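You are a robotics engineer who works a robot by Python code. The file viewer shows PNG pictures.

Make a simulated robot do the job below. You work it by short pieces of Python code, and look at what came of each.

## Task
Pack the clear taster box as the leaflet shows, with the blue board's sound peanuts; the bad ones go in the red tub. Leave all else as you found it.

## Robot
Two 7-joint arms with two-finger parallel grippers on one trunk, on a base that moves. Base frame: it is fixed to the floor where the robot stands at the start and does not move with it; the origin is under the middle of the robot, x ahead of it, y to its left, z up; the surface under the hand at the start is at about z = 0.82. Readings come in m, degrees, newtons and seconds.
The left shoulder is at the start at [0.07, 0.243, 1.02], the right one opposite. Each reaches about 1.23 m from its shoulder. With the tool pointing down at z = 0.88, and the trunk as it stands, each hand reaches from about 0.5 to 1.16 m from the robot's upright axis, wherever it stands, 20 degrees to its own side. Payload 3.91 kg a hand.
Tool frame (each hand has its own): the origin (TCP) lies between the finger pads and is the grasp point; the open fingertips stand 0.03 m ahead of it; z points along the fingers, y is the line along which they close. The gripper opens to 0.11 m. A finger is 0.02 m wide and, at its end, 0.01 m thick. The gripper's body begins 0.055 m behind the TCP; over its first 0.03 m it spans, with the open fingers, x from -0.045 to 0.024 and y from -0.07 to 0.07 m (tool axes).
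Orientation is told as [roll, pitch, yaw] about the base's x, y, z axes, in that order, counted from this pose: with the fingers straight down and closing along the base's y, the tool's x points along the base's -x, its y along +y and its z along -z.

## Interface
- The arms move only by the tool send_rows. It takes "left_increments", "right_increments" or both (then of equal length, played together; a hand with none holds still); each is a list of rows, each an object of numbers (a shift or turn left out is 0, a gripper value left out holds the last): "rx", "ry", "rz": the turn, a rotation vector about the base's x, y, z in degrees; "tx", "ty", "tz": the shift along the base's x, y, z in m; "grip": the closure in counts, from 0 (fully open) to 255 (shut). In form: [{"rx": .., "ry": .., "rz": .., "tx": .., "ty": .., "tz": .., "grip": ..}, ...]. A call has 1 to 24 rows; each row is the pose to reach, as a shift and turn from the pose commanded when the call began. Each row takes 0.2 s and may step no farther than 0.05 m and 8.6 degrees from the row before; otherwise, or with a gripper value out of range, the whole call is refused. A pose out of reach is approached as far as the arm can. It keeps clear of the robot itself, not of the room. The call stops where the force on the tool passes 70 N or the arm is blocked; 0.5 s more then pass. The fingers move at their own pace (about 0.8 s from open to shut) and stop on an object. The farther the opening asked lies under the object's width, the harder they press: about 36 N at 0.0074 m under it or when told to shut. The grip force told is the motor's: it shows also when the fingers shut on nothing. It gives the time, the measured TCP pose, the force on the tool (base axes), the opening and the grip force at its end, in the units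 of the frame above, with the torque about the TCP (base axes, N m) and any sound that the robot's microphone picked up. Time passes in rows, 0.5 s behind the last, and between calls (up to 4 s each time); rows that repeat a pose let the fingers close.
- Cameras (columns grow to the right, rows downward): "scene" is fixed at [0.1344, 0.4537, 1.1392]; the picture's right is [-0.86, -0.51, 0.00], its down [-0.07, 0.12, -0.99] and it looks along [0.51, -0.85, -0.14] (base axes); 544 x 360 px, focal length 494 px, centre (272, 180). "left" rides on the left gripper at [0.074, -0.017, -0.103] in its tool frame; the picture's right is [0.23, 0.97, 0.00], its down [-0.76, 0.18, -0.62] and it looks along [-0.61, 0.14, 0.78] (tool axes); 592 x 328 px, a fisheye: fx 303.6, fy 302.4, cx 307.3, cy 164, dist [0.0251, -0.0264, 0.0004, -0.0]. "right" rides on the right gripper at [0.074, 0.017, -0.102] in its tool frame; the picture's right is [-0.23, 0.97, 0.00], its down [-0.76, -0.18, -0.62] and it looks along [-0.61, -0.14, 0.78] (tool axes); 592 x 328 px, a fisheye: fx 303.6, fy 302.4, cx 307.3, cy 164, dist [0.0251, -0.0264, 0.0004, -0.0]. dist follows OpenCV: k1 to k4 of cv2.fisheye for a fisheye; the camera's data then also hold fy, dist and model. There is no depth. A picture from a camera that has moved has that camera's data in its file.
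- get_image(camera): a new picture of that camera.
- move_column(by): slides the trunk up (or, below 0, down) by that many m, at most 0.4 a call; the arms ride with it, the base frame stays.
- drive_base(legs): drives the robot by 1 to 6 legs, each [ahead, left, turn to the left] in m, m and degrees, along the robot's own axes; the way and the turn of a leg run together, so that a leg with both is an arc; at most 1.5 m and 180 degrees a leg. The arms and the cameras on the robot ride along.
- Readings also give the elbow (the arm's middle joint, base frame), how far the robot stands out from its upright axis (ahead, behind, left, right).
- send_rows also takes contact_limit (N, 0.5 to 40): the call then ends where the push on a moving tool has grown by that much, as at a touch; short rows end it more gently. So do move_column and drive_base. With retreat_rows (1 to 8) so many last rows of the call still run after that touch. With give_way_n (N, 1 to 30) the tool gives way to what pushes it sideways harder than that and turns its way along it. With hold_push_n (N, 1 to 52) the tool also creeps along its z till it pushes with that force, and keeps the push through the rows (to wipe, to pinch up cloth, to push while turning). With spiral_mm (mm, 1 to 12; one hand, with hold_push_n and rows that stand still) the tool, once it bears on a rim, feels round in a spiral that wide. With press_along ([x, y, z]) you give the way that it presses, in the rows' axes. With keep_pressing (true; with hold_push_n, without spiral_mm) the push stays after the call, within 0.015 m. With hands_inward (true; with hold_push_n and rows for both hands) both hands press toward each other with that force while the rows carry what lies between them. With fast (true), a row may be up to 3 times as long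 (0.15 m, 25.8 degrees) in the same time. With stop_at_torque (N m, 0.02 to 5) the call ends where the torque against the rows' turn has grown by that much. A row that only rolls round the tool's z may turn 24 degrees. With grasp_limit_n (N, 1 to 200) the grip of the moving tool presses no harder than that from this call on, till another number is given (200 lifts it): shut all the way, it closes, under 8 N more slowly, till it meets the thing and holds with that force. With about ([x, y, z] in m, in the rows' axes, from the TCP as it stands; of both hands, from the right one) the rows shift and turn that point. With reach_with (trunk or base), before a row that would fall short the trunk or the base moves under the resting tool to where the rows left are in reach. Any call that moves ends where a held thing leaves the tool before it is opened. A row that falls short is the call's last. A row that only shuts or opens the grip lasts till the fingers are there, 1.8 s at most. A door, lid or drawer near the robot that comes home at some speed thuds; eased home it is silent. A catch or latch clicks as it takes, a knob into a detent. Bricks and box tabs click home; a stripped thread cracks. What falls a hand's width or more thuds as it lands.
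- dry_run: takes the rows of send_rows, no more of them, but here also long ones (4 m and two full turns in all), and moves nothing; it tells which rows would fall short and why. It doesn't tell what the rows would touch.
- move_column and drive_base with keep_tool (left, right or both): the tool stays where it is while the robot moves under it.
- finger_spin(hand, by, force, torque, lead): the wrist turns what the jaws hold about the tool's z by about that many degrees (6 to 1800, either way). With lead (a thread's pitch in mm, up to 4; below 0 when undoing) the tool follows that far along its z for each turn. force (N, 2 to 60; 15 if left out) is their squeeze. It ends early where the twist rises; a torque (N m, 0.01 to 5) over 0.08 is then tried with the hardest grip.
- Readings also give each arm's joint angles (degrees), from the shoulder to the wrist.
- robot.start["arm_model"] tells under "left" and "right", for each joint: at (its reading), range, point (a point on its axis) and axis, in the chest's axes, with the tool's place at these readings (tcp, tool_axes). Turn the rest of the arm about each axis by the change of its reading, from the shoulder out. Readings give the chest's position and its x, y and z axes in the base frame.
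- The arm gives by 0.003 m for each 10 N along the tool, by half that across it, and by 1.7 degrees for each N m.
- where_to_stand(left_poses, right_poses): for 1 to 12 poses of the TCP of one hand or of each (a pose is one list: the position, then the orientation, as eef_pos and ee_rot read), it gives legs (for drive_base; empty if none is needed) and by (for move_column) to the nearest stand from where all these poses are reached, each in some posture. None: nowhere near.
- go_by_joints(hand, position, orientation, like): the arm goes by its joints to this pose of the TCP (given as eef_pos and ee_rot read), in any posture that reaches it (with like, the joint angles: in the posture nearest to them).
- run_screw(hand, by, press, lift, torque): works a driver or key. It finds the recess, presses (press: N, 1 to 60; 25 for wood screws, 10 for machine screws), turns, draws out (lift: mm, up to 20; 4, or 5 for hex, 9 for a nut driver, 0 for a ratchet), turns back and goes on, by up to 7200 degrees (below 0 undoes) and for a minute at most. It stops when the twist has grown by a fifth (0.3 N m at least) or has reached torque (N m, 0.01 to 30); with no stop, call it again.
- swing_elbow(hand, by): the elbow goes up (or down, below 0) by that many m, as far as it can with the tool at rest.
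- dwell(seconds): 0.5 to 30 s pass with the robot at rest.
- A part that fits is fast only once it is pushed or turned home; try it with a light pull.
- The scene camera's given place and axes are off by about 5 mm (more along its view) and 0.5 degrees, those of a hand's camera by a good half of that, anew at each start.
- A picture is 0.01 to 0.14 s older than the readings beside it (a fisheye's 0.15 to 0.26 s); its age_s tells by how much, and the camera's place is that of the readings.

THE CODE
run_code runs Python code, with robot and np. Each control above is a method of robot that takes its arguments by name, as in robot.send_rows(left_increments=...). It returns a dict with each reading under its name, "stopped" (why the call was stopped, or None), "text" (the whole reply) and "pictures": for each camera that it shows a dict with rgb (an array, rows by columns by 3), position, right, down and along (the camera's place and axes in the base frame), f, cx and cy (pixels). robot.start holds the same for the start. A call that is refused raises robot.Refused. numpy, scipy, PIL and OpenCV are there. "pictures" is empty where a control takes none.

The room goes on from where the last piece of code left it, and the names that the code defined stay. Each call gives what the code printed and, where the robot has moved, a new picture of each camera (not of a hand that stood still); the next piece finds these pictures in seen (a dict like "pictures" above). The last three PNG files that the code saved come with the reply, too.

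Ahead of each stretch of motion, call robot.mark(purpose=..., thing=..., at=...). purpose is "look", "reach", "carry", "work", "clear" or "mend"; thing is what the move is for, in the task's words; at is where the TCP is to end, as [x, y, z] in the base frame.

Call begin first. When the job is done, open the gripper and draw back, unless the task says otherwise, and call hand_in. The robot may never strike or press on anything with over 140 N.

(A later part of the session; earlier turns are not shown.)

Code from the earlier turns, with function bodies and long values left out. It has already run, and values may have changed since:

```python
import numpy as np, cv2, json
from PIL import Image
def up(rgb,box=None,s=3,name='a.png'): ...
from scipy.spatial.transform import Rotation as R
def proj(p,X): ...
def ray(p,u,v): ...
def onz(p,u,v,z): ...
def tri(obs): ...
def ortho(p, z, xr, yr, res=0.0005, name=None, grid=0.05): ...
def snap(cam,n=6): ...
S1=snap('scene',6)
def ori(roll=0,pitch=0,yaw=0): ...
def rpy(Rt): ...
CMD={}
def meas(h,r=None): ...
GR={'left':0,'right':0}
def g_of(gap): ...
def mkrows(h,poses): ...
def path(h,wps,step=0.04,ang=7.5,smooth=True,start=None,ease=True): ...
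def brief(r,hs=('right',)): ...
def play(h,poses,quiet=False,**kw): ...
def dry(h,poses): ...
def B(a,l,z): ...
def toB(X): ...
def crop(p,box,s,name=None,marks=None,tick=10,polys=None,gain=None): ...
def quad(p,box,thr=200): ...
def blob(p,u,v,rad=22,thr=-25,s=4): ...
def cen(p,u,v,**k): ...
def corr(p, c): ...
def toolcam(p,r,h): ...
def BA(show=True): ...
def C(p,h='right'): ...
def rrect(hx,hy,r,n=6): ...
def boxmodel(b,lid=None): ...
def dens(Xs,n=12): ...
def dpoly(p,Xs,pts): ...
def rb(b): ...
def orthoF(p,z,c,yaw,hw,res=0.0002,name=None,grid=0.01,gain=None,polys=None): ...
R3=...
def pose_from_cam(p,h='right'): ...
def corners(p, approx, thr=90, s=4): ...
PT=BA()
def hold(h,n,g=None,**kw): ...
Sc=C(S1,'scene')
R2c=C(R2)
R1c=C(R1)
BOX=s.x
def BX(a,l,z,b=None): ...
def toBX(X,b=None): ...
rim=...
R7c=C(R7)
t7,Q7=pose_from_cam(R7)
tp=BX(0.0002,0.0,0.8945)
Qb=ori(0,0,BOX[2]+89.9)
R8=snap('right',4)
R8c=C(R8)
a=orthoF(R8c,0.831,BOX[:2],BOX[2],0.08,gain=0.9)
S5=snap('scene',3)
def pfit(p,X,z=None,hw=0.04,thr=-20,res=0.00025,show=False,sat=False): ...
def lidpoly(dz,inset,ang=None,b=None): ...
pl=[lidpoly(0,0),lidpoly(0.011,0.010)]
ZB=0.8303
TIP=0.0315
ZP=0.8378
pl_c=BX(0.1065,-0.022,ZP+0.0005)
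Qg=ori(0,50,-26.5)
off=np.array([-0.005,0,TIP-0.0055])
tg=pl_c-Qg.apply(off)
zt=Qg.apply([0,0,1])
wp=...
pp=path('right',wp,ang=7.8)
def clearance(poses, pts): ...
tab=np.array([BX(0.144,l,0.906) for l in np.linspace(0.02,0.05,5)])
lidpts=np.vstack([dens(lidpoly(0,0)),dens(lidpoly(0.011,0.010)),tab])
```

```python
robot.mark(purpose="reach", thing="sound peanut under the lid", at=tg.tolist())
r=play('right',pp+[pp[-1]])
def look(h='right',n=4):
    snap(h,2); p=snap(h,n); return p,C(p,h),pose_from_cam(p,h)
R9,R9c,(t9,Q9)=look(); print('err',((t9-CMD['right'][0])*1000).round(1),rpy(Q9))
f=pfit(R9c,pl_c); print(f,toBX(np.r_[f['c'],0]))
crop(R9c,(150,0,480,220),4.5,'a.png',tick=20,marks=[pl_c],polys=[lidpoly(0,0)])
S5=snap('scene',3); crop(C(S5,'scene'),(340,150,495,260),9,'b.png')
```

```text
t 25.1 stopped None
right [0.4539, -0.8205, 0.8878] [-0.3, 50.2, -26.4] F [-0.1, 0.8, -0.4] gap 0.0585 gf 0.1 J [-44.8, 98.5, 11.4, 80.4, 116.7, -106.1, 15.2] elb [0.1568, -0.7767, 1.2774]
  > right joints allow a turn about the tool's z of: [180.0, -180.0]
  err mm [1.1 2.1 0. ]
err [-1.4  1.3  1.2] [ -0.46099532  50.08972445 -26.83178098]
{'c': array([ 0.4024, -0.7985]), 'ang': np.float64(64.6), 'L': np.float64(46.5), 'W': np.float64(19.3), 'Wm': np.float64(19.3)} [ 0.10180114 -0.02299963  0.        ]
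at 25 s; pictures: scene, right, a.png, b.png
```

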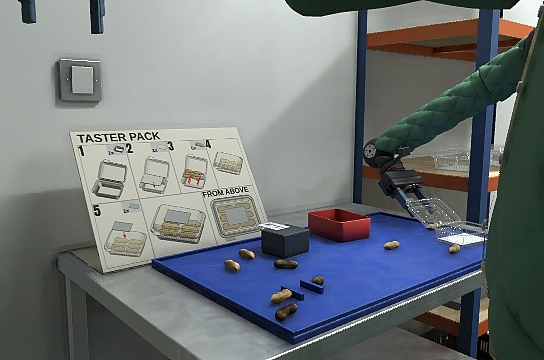

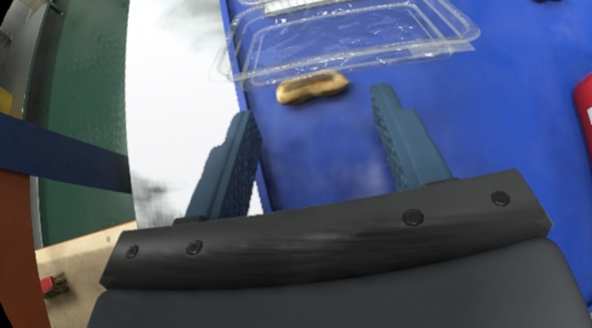

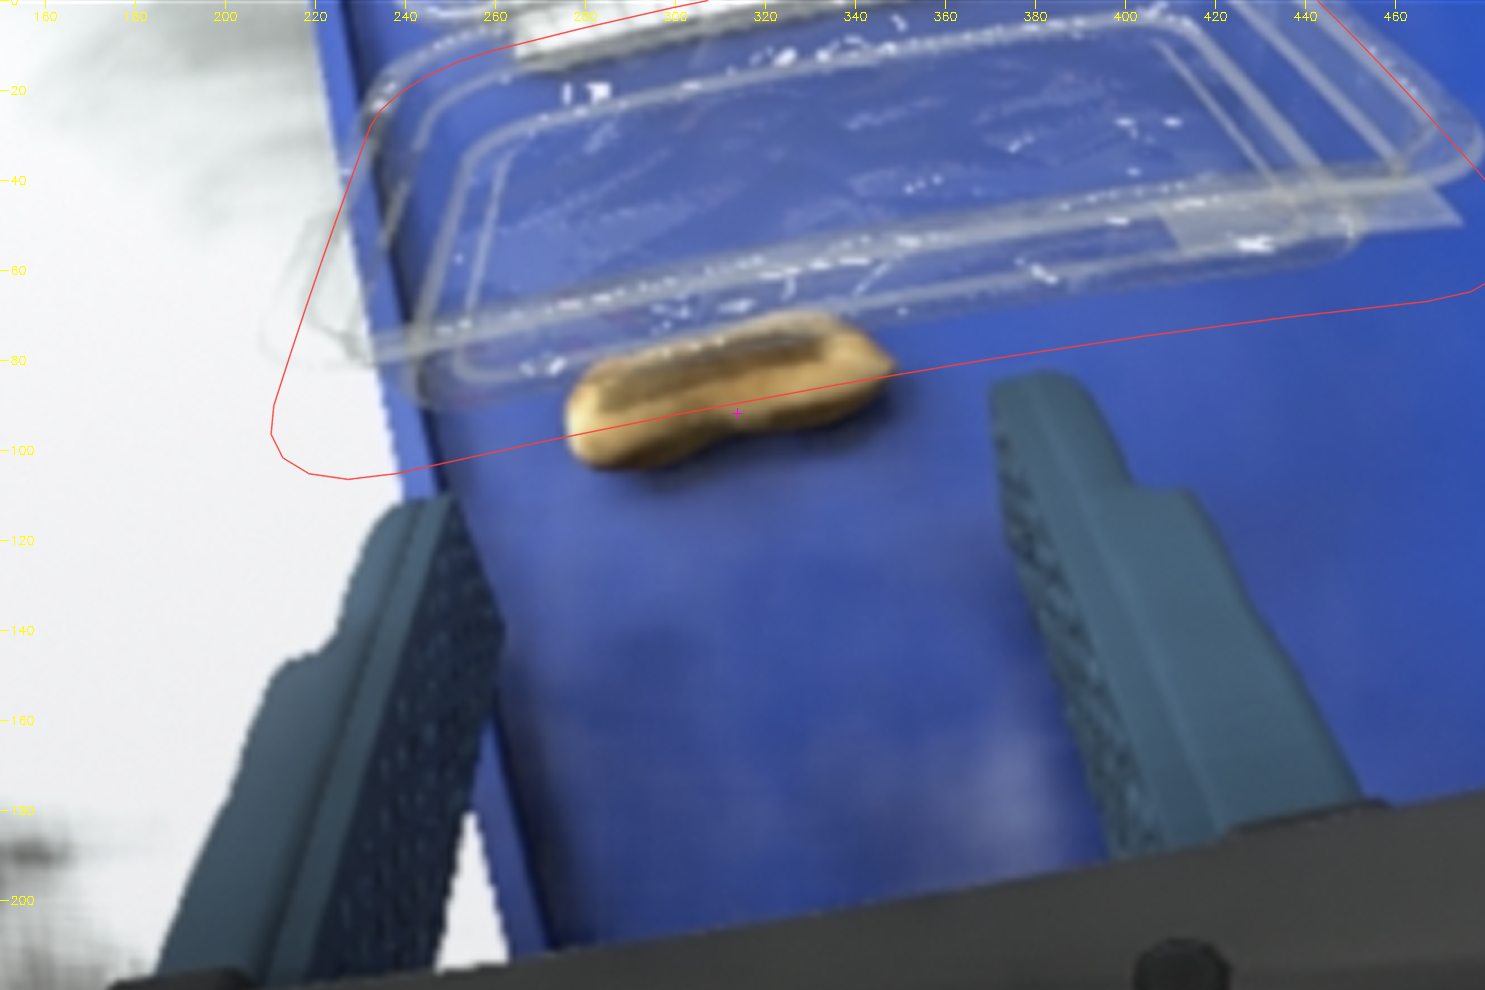

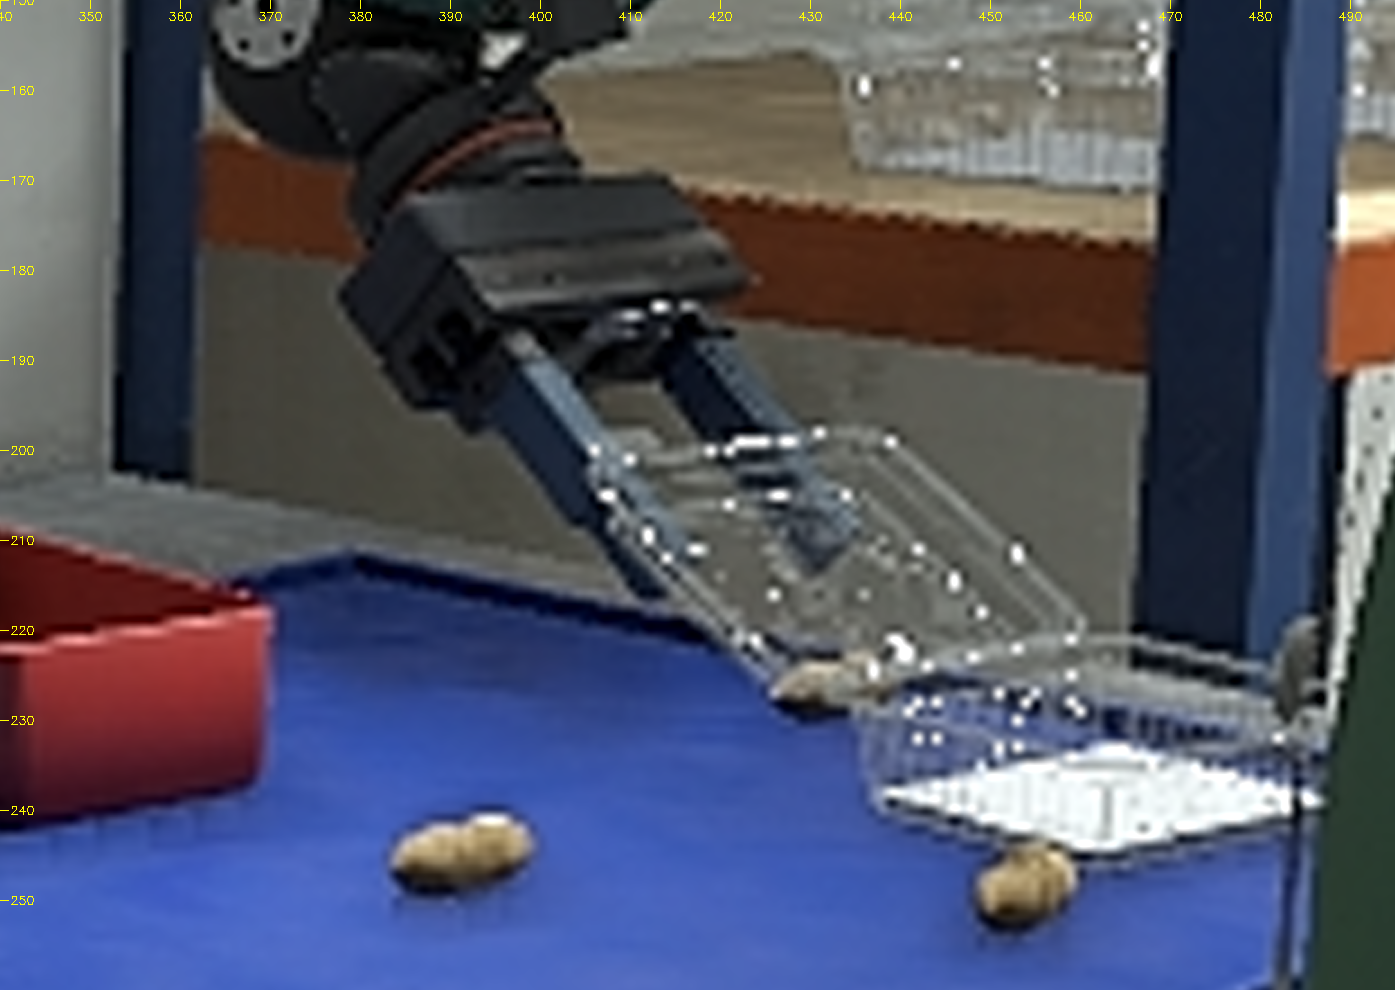

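```python
e1=onz(R9c,348.5,81,ZP); e2=onz(R9c,276,94,ZP); print(toBX(e1),toBX(e2),np.degrees(np.arctan2(*(e1-e2)[[1,0]])))
pc=(e1+e2)/2; pc[2]=ZP+0.0005
CMD['right']=(t9,Q9)
Qg=ori(0,50,-26.0); tg=pc-Qg.apply(off)+[0,0,0.0008]; zt=Qg.apply([0,0,1])
print(toBX(tg))
robot.mark(purpose="reach", thing="sound peanut under the lid", at=tg.tolist())
r=play('right',[(tg-s*zt,Qg,None) for s in (0.034,0.018,0.007,0.002,0,0)])
R10,R10c,(t10,Q10)=look(); print('err',((t10-CMD['right'][0])*1000).round(1),rpy(Q10))
crop(R10c,(200,40,420,200),6.5,'a.png',tick=20,marks=[pc,t10+Q10.apply(off+[0,0.029,0]),t10+Q10.apply(off-[0,0.029,0])])
```

```text
[1.03110689e-01 4.00068890e-04 8.37800000e-01] [ 0.10261448 -0.04621613  0.8378    ] 61.81138507935903
[ 0.11955946 -0.02244784  0.8596427 ]
t 26.6 stopped None
right [0.4216, -0.806, 0.8596] [0.5, 50.0, -25.5] F [1.1, 0.1, 2.9] gap 0.0585 gf 0.1 J [-36.0, 96.0, 1.0, 84.3, 114.7, -103.2, 15.9] elb [0.1309, -0.781, 1.2654]
  > right joints allow a turn about the tool's z of: [180.0, -190.0]
  err mm [ 3.2  0.2 -0. ]
err [ 1.5 -0.1  0.5] [  0.20546499  50.04594796 -25.60698184]
at 27 s; pictures: scene, right, a.png
```

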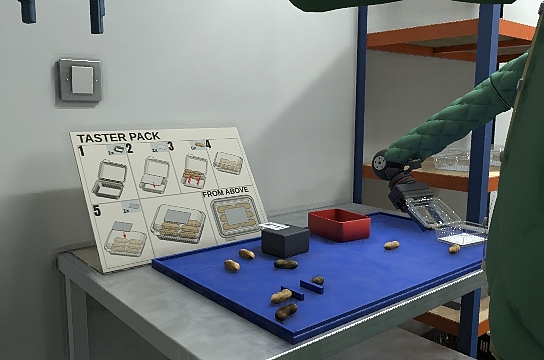

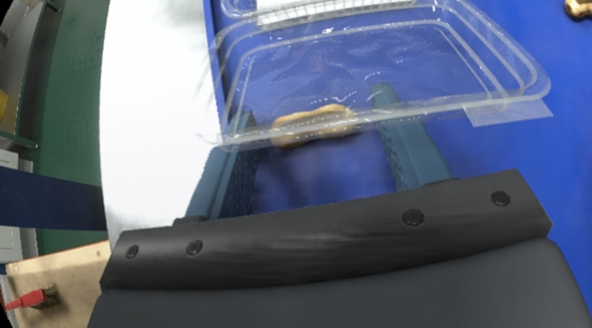

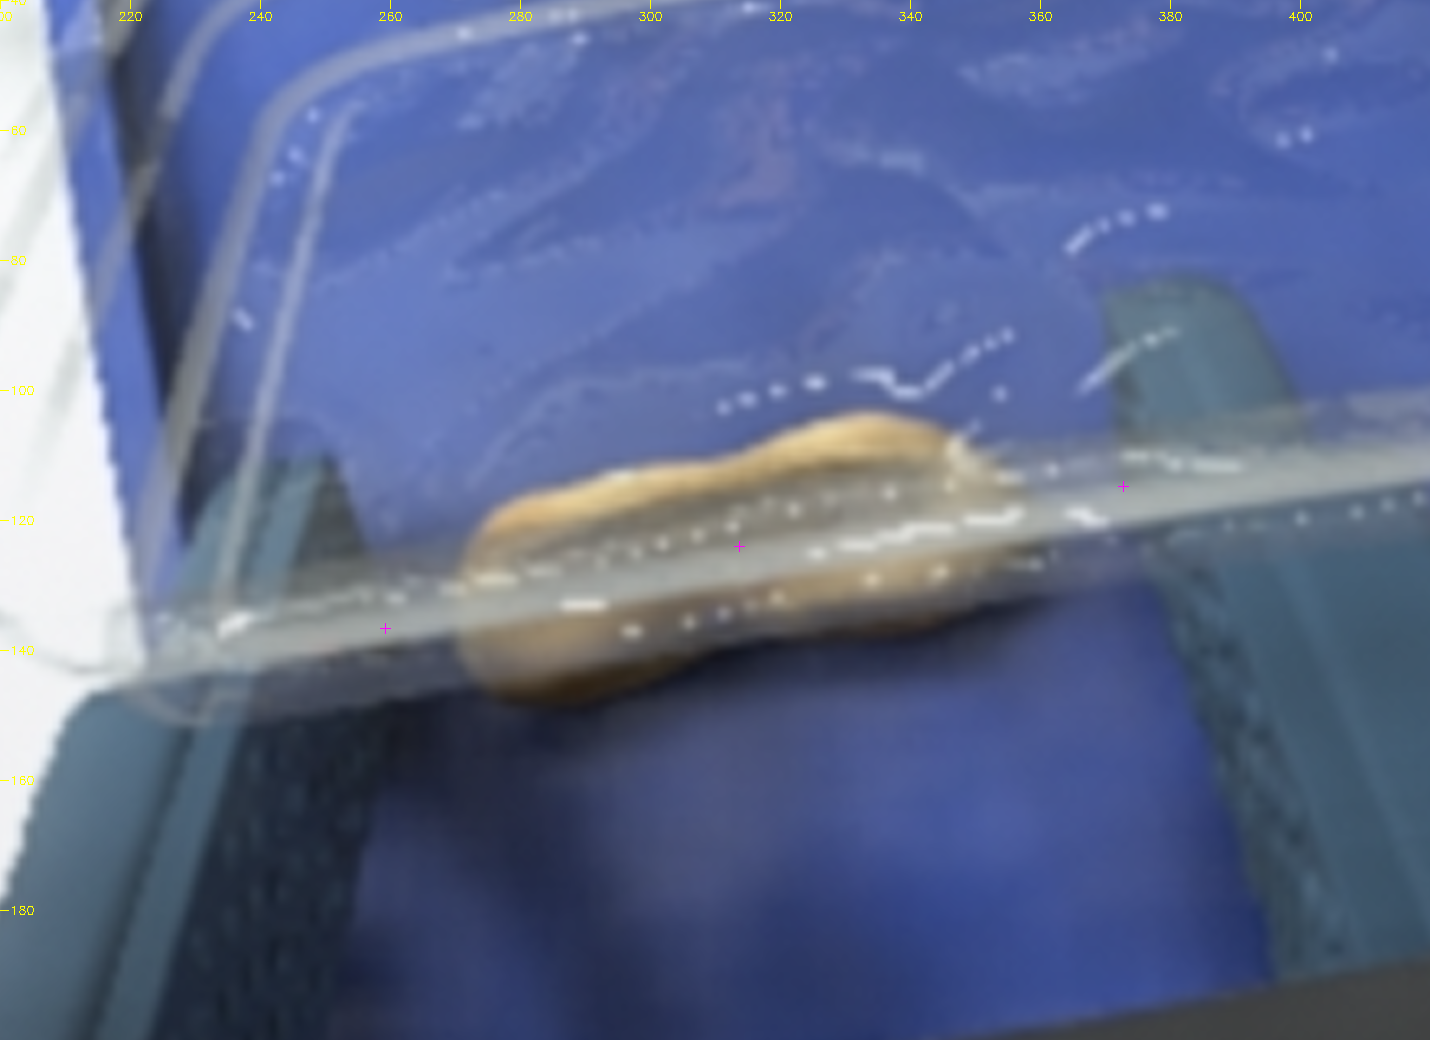

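```python
t1=tg+[0,0,0.0005]
r=play('right',[(t1,Qg,g_of(0.036))]*4,grasp_limit_n=6)
if 0.040<r['right_finger_gap']<0.050:
    robot.mark(purpose="carry", thing="sound peanut", at=BX(0.017,-0.012,0.88).tolist())
    r=play('right',[(t1-s*zt+[0,0,dz],Qg,None) for s,dz in ((0.004,0.001),(0.016,0.001),(0.034,0),(0.052,0))])
R11,R11c,(t11,Q11)=look()
crop(R11c,(200,40,420,200),6.5,'a.png',tick=20,marks=[t11+Q11.apply(off+[0,0.022,0]),t11+Q11.apply(off-[0,0.022,0])])
S5=snap('scene',3); crop(C(S5,'scene'),(380,170,495,260),11,'b.png')
```

```text
t 28.8 stopped None
right [0.4195, -0.8061, 0.8592] [0.2, 50.2, -25.6] F [0.3, 0.1, 3.4] gap 0.0433 gf 6.5 J [-36.5, 96.1, 1.2, 84.2, 114.9, -103.2, 15.9] elb [0.1333, -0.7813, 1.2664]
  > right joints allow a turn about the tool's z of: [180.0, -190.0]
  err mm [ 1.1  0.1 -0.9]
t 30.9 stopped None
right [0.455, -0.8244, 0.8938] [0.4, 50.1, -25.5] F [0.2, 1.6, -0.4] gap 0.0433 gf 6.7 J [-42.6, 101.2, 6.1, 80.0, 119.4, -103.9, 13.0] elb [0.1697, -0.7766, 1.2945]
  > right joints allow a turn about the tool's z of: [190.0, -180.0]
  err mm [ 0.8 -0.7  0.2]
at 31 s; pictures: scene, right, a.png, b.png
```

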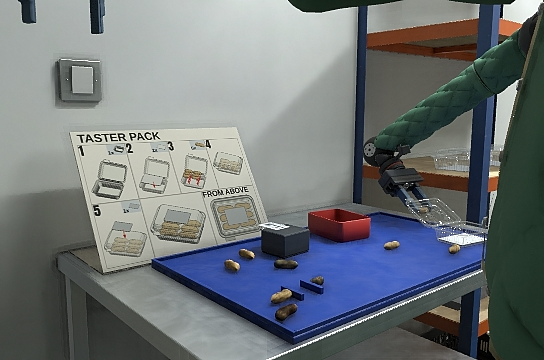

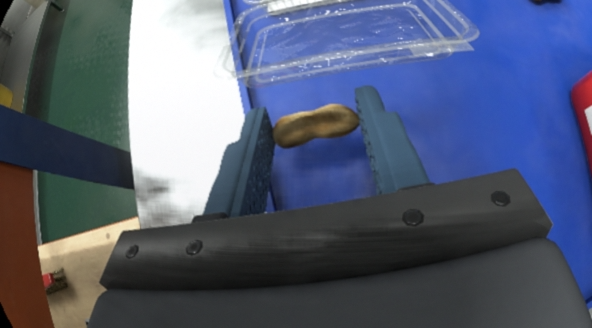

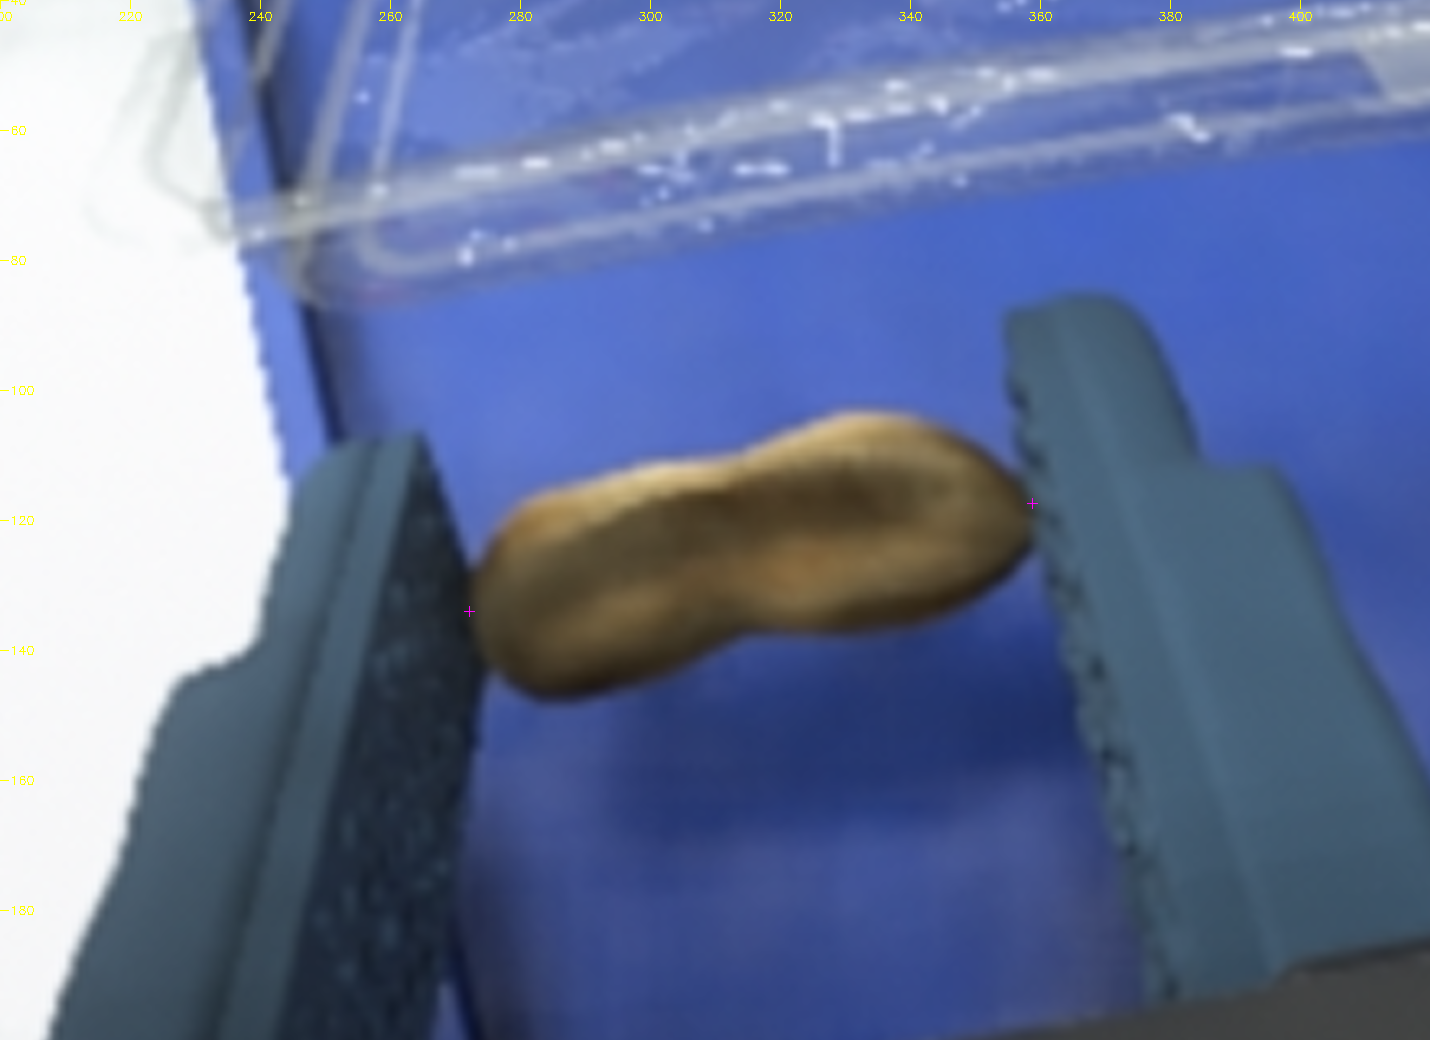

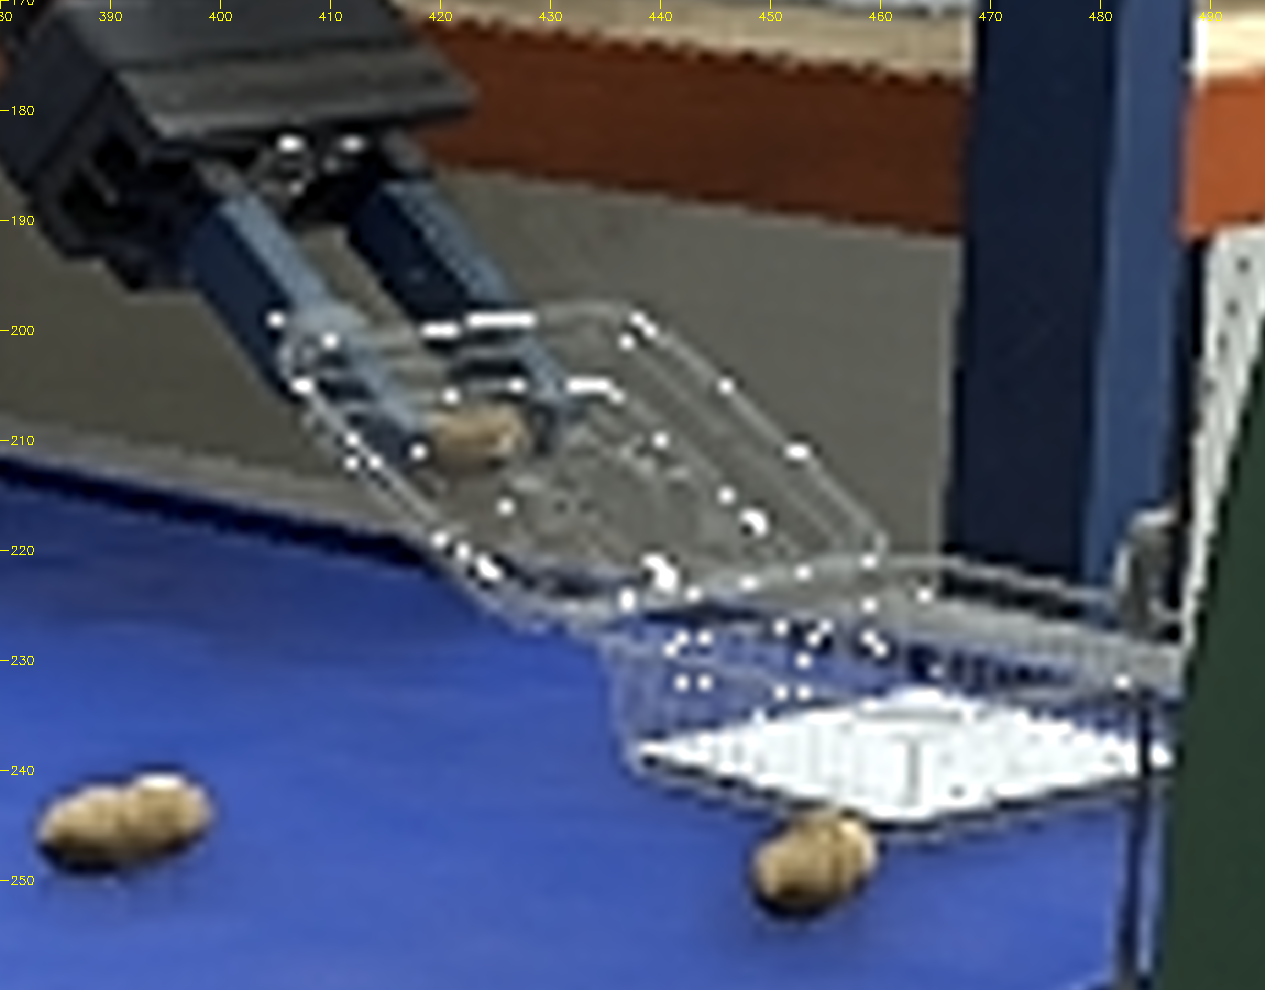

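```python
ZF=ZB+0.002
Qd=ori(-22,0,BOX[2]); off=np.array([-0.0055,0,TIP-0.0055])
pd=BX(0.021,-0.023,ZF+0.023); td=pd-Qd.apply(off)
wp=[(t11-0.02*zt+[0,0,0.035],ori(0,42,-26)),(BX(0.135,-0.02,0.965),ori(-6,22,-27)),(BX(0.05,-0.014,0.95),ori(-16,4,-27.5)),(td+[0,0,0.022],Qd)]
pp=path('right',wp,step=0.035,ang=7.5); print(len(pp),clearance(pp,lidpts))
pk=np.array([p+Q.apply(off) for p,Q,g in pp]); print((np.linalg.norm(pk[:,None]-lidpts[None],axis=2).min(1)*1000-9).round(0))
d=dry('right',pp+[(td,Qd,None)])
if 'every row' in d['text']:
    robot.mark(purpose="carry", thing="sound peanut", at=td.tolist())
    r=play('right',pp+[pp[-1]])
    R12,R12c,(t12,Q12)=look(); print('err',((t12-CMD['right'][0])*1000).round(1),rpy(Q12))
    a=orthoF(R12c,ZF,BOX[:2],BOX[2],0.08); b=orthoF(R12c,BOX[5],BOX[:2],BOX[2],0.08,polys=[rim])
    Image.fromarray(np.hstack([a,b])).save('a.png')
```

```text
10 [ 3. 16. 19. 21. 27. 40. 51. 41. 22. 25.]
[ 9. 15. 17. 21. 27. 39. 57. 46. 27. 25.]
every row is in reach
t 34.3 stopped None
right [0.3313, -0.7512, 0.9051] [-22.0, -0.1, -27.3] F [0.1, 0.3, 0.1] gap 0.0433 gf 6.7 J [-8.6, 127.4, -49.4, 125.2, 76.1, -41.1, 61.8] elb [0.1388, -0.6888, 1.5387]
  > right joints allow a turn about the tool's z of: [110.0, -250.0]
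  err mm [ 0.9 -1.3  3.7]
err [-2.   1.1  1.6] [-21.94186135  -0.12699538 -27.4779597 ]
at 34 s; pictures: scene, right, a.png
```

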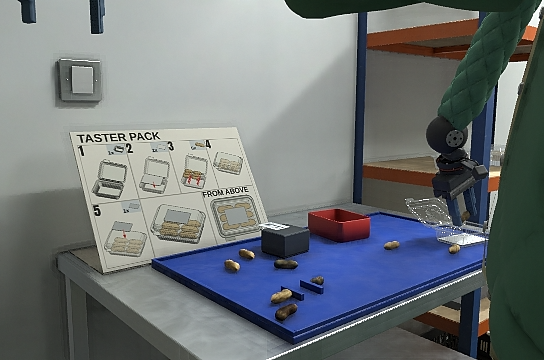

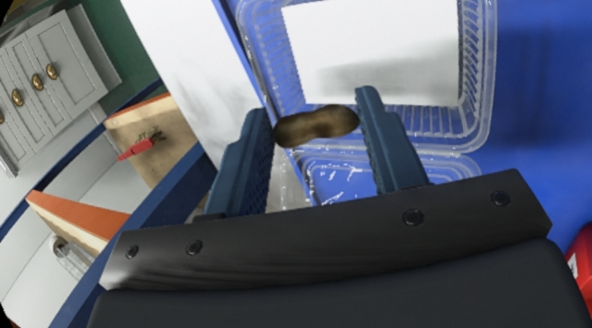

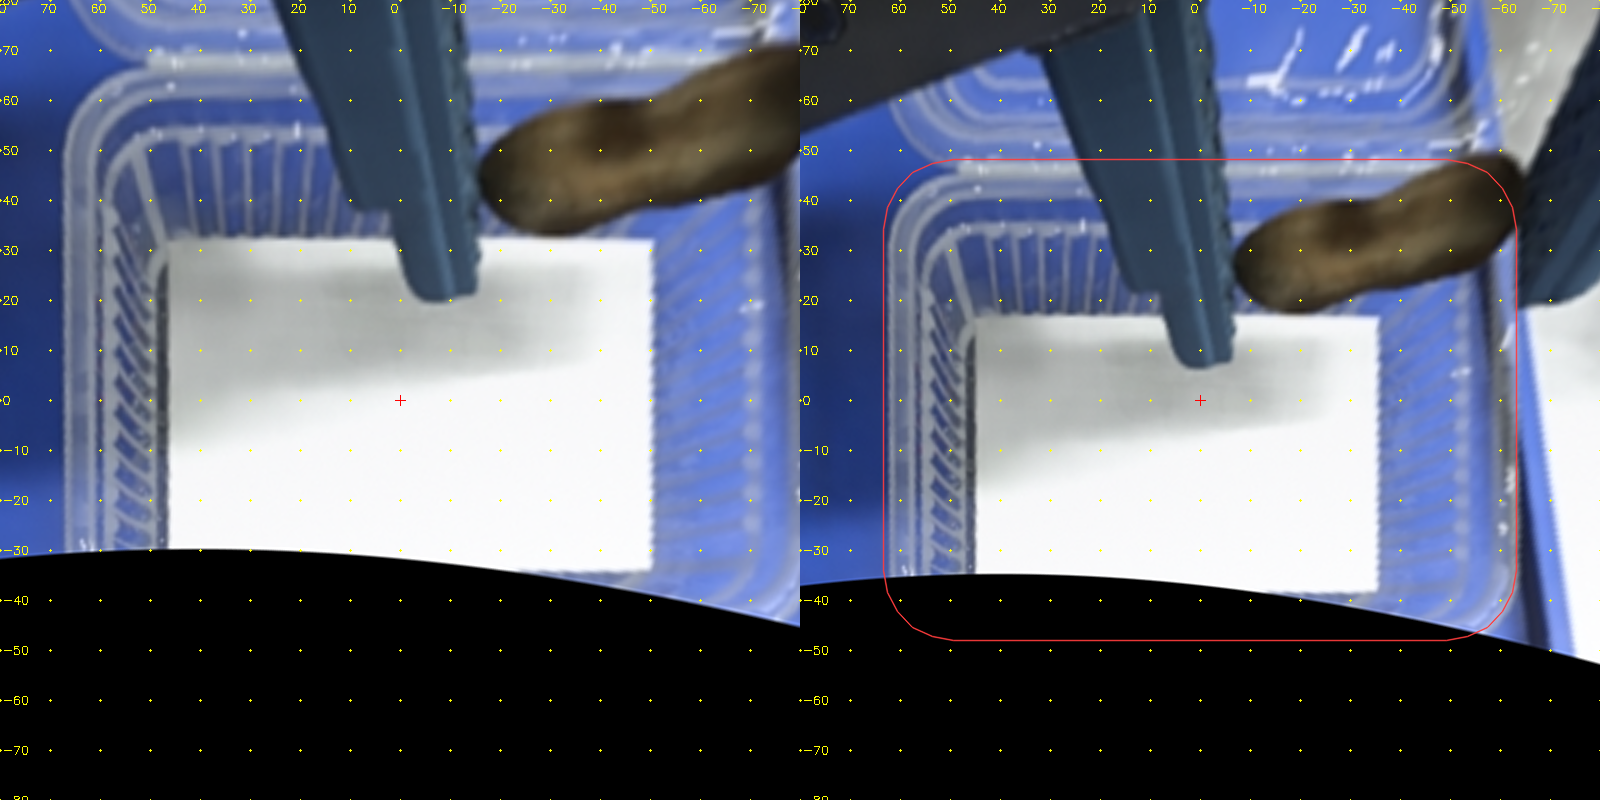

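```python
CMD['right']=(t12,Q12)
pd=BX(0.020,-0.0238,ZF+0.0232); td=pd-Qd.apply(off)
robot.mark(purpose="carry", thing="sound peanut", at=td.tolist())
r=play('right',[(td+[0,0,dz],Qd,None) for dz in (0.014,0.005,0.001,0,0)])
robot.mark(purpose="clear", thing="sound peanut", at=(td+[0,0,0.04]).tolist())
r=play('right',[(td,Qd,g_of(0.049)),(td,Qd,g_of(0.049)),(td+[0,0,0.008],Qd,None),(td+[0,0,0.025],ori(-18,0,BOX[2]),None),(td+[0,0.006,0.045],ori(-12,0,BOX[2]),None)])
R13,R13c,(t13,Q13)=look()
orthoF(R13c,ZF+0.008,BOX[:2],BOX[2],0.08,name='a.png')
S5=snap('scene',3); crop(C(S5,'scene'),(380,170,495,260),11,'b.png',polys=[rim])
```

```text
t 35.4 stopped None
right [0.3324, -0.7517, 0.8787] [-22.0, -0.1, -27.3] F [0.0, -0.1, -0.2] gap 0.0433 gf 6.8 J [-10.6, 124.9, -48.4, 124.0, 73.4, -41.4, 64.0] elb [0.1487, -0.6993, 1.5162]
  > right joints allow a turn about the tool's z of: [110.0, -260.0]
  err mm [ 3.2 -1.5 -0.9]
t 38.0 stopped None
right [0.332, -0.7464, 0.9228] [-11.9, 0.3, -27.3] F [1.3, -0.9, 0.3] gap 0.048 gf 0.1 J [-2.6, 129.1, -53.8, 124.2, 91.2, -33.8, 45.8] elb [0.1066, -0.683, 1.5566]
  > right joints allow a turn about the tool's z of: [180.0, -210.0]
  err mm [ 2.8 -2.2 -1.8]
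at 38 s; pictures: scene, right, a.png, b.png
```

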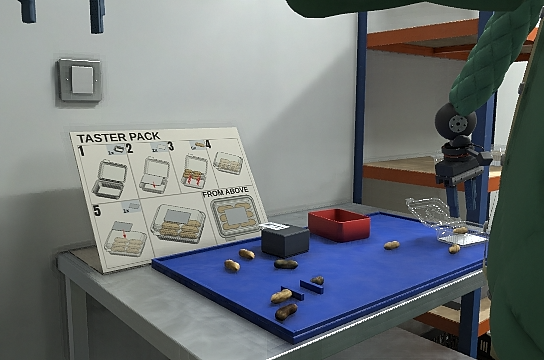

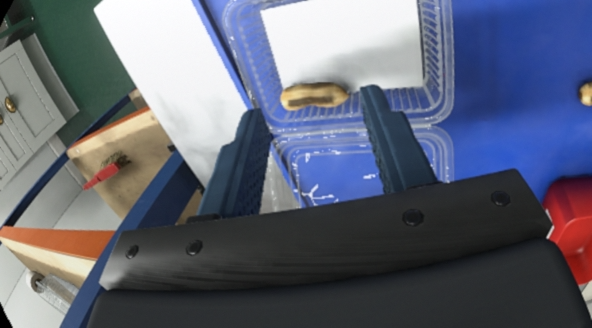

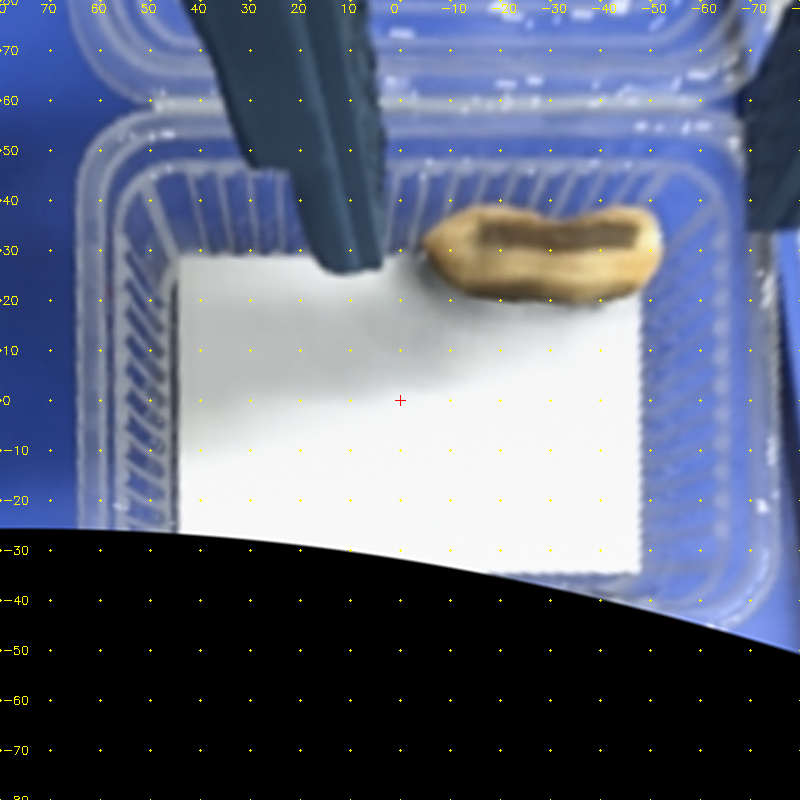

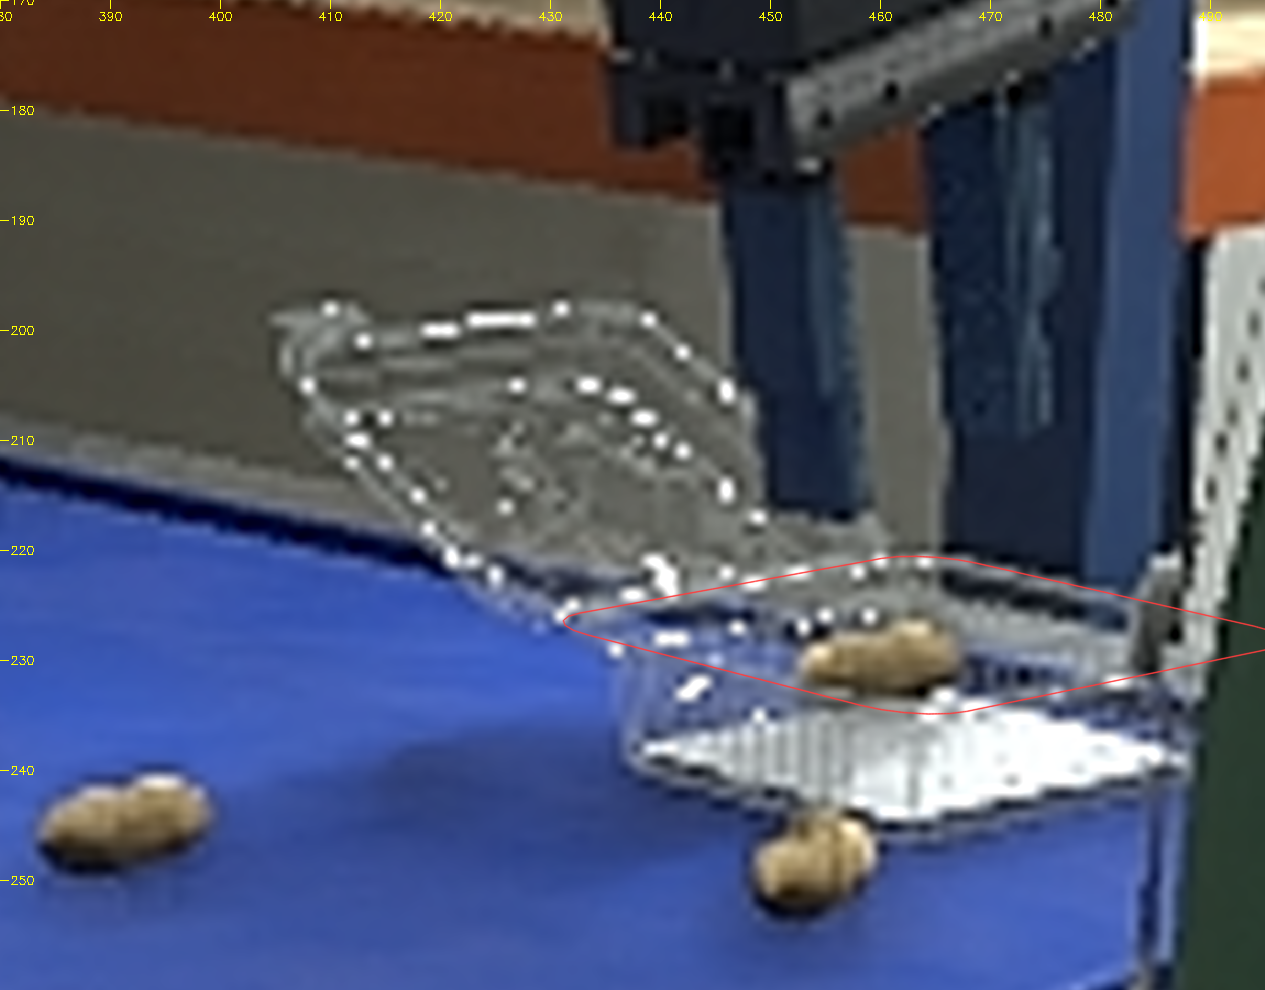

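```python
X,e=tri([(C(S5,'scene'),460,229.8),(R13c,*cen(R13,313,96,rad=45,thr=15))]); print(toBX(X),e)
print(pfit(R13c,BX(0.028,-0.028,0),z=ZF+0.008,sat=True))
print(t13,rpy(Q13),CMD['right'][0])
# middle peanut from scene + earlier hand views
print(cen(S1,391,245), onz(Sc,*cen(S1,391,245),0.837))
crop(R11c,(520,0,592,60),10,'a.png'); crop(R2c,(390,85,440,130),14,'b.png',marks=[onz(Sc,*cen(S1,391,245),0.837)])
```

```text
[ 0.02866854 -0.02681494  0.84312906] [array([0.5, 0.2]), array([1.1, 1.3])]
{'c': array([ 0.3355, -0.7691]), 'ang': np.float64(61.4), 'L': np.float64(47.1), 'W': np.float64(18.7), 'Wm': np.float64(18.4)}
[ 0.33085272 -0.74502726  0.92182329] [-11.76584315   0.31943228 -27.50364019] [ 0.32915707 -0.74415876  0.92460678]
(np.float64(391.3200904392765), np.float64(244.91036821705427)) [ 0.4444964  -0.57626478  0.837     ]
at 38 s; pictures: a.png, b.png
```

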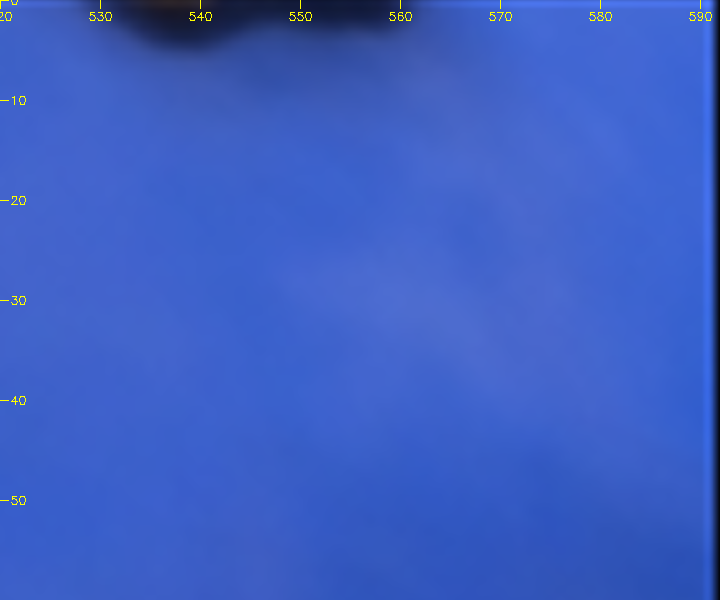

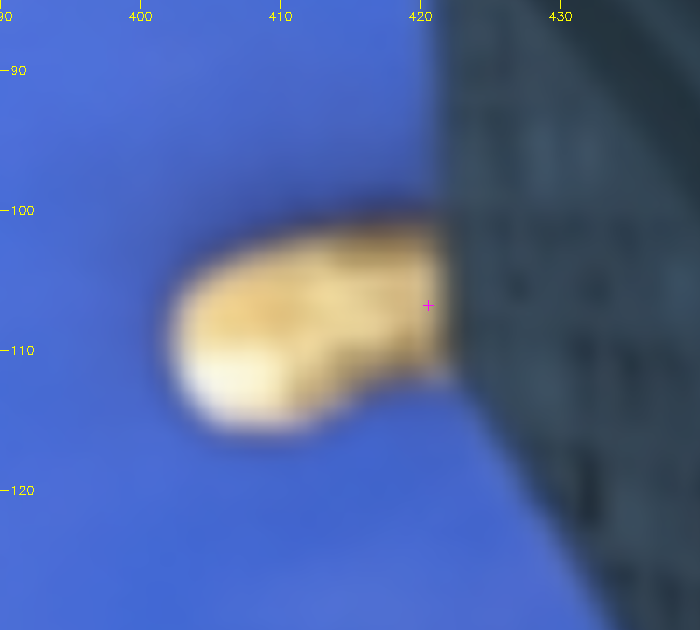

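```python
ZF=0.8335; ZT=0.8618  # TCP height with the tips on the board
def rebase(t,Q,h='right',w=1.0): CMD[h]=(t,Q)
def go(wp,h='right',settle=1,chk=True,**kw):
    pk={k:kw.pop(k) for k in ('step','ang') if k in kw}
    pp=path(h,wp,**pk); pp=pp+[pp[-1]]*settle
    if chk:
        d=robot.dry_run(**{h+'_increments':mkrows(h,pp[:24])})
        if 'every row' not in d['text']: print(d['text']); raise RuntimeError('reach')
    return play(h,pp,**kw)
def hoverfit(X,name='a.png',**k):
    p,pc_,(t,Q)=look(); print('err',((t-CMD['right'][0])*1000).round(1),rpy(Q).round(1))
    f=pfit(pc_,X,z=ZP,show=True,**k); im=f.pop('im'); print(f,'shift',((f['c']-X[:2])*1000).round(1))
    a=crop(pc_,(200,20,440,180),4,tick=20); im=cv2.resize(im,(640,640)); Image.fromarray(np.hstack([a,im])).save(name)
    return f,pc_,t,Q
X=np.array([0.3213,-0.620,ZP]); Qh=ori(0,0,85.6)
robot.mark(purpose="reach", thing="sound peanut", at=[X[0],X[1],ZT+0.003])
r=go([(np.array([0.322,-0.66,0.925]),ori(0,0,50),g_of(0.04)),(np.r_[X[:2],0.893],Qh,g_of(0.034))],ang=8.3)
f,pc_,t,Q=hoverfit(X)
```

```text
t 41.4 stopped None
right [0.3249, -0.6226, 0.8918] [0.5, -0.1, 85.8] F [0.0, -0.2, -0.1] gap 0.0336 gf 0.1 J [2.2, 124.4, -55.0, 134.3, 83.8, -30.4, -56.7] elb [0.0762, -0.7057, 1.5209]
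  > right joints allow a turn about the tool's z of: [230.0, -360.0]
  err mm [ 3.6 -2.6 -1.2]
err [ 2.8 -2.8 -1.8] [ 0.4 -0.1 85.6]
{'c': array([ 0.3209, -0.6195]), 'ang': np.float64(86.3), 'L': np.float64(46.6), 'W': np.float64(17.5), 'Wm': np.float64(17.2)} shift [-0.4  0.5]
at 41 s; pictures: scene, right, a.png
```

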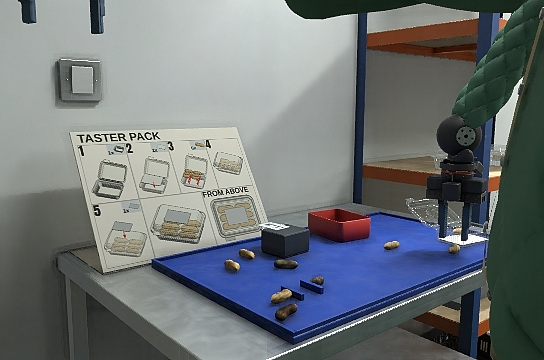

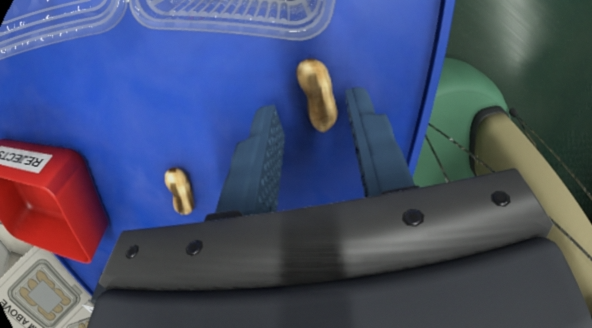

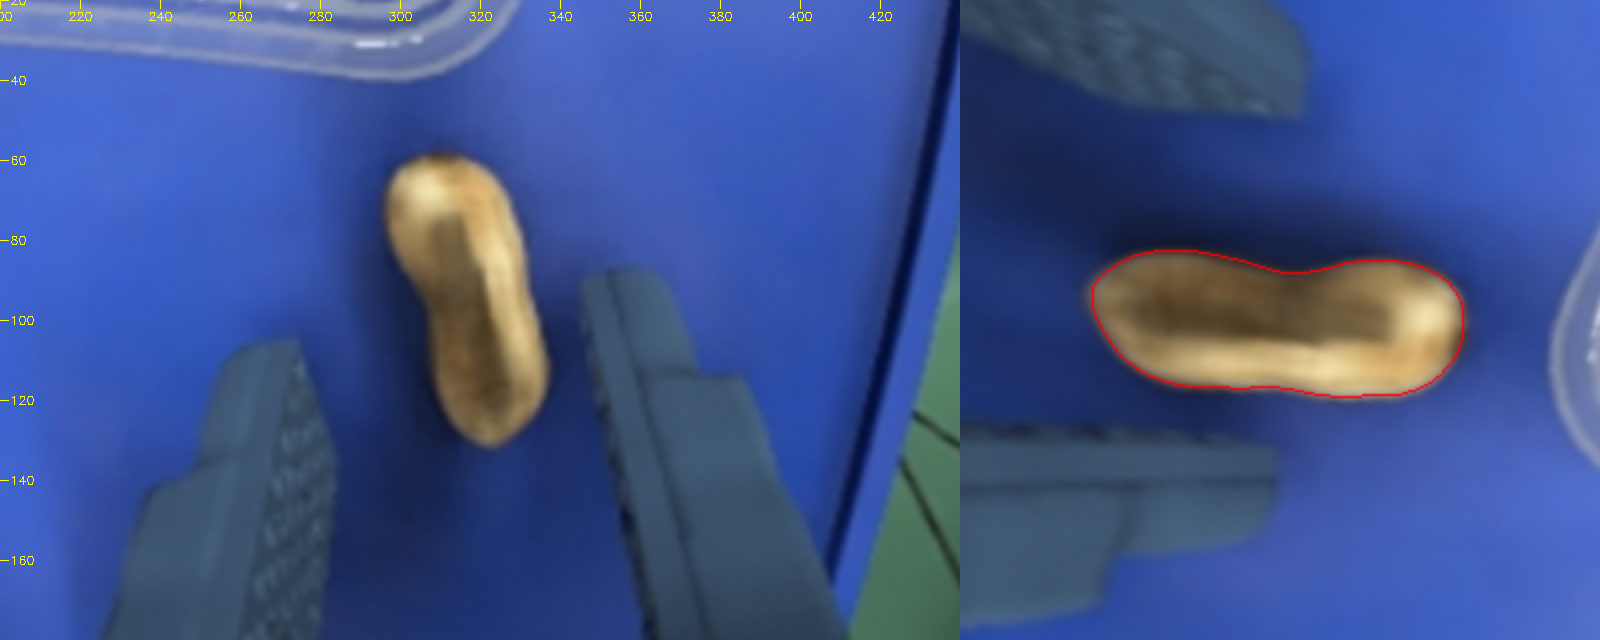

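```python
def fix(t,Q,w=0.6,h='right'):
    p0,Q0=CMD[h]; CMD[h]=(p0+w*(t-p0),R.from_rotvec(w*(Q*Q0.inv()).as_rotvec())*Q0)
fix(t,Q,0.9)
def grasp(c,yaw,thing,dz=0.003,lo=0.011,hi=0.021,F=8):
    Qh=ori(0,0,yaw); tg=np.r_[c[:2],ZT+dz]; z0=CMD['right'][0][2]
    robot.mark(purpose="reach", thing=thing, at=tg.tolist())
    zs=[z0-(z0-tg[2])*k for k in (0.45,0.82,1.0)]
    r=play('right',[(np.r_[c[:2],z],Qh,None) for z in zs]+[(tg,Qh,None),(tg,Qh,g_of(0.006))],grasp_limit_n=F)
    ok=lo<r['right_finger_gap']<hi
    if not ok: raise RuntimeError('grip')
    return tg,Qh,r
tg,Qh,r=grasp(f['c'],f['ang'],'sound peanut')
Qb=ori(0,0,BOX[2]+90); hv=BX(0.017,0.023,0.905)
robot.mark(purpose="carry", thing="sound peanut", at=BX(0.018,0.023,0.879).tolist())
r=go([(tg+[0,0,0.05],Qh),((tg+hv)/2*[1,1,0]+[0,0,0.922],ori(0,0,72)),(hv,Qb)],step=0.03)
def boxlook(name='a.png',z=None):
    p,pc_,(t,Q)=look(); print('err',((t-CMD['right'][0])*1000).round(1),rpy(Q).round(1),'tcp',(toBX(t)*1000).round(1))
    a=orthoF(pc_,z or ZF+0.0085,BOX[:2],BOX[2],0.075); b=orthoF(pc_,BOX[5],BOX[:2],BOX[2],0.075,polys=[boxmodel(BOX)[0]])
    Image.fromarray(np.hstack([a,b])).save(name); return pc_,t,Q
def held(pc_,t,Q,dz=0.003):
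    zc=t[2]-(ZT+dz-ZP); f=pfit(pc_,t,z=zc,sat=True,hw=0.035); print('held',f,(toBX(np.r_[f['c'],0])-toBX(t))[:2]*1000); return f
pc_,t,Q=boxlook(); held(pc_,t,Q)
```

```text
t 44.1 stopped None
right [0.3202, -0.6192, 0.8648] [0.0, -0.2, 86.4] F [-0.2, 0.2, 0.4] gap 0.0148 gf 7.0 J [1.2, 121.4, -55.7, 133.7, 77.6, -30.1, -52.5] elb [0.0858, -0.7171, 1.4947]
  > right joints allow a turn about the tool's z of: [230.0, -280.0]
  err mm [-0.7  0.3  0. ]
t 46.2 stopped None
right [0.3478, -0.7168, 0.9057] [-0.4, 0.0, 62.7] F [0.3, 0.6, 0.3] gap 0.0148 gf 7.2 J [4.9, 124.6, -57.3, 123.7, 101.3, -31.2, -55.2] elb [0.0653, -0.7067, 1.5193]
  > right joints allow a turn about the tool's z of: [280.0, -110.0]
  err mm [-0.7  1.7  0.7]
err [-0.3  2.5 -1.1] [-0.5  0.1 62.5] tcp [ 15.6  25.  903.9]
held {'c': array([ 0.3492, -0.7158]), 'ang': np.float64(60.7), 'L': np.float64(47.5), 'W': np.float64(17.0), 'Wm': np.float64(16.4)} [0.77847928 0.6355158 ]
at 46 s; pictures: scene, right, a.png
```

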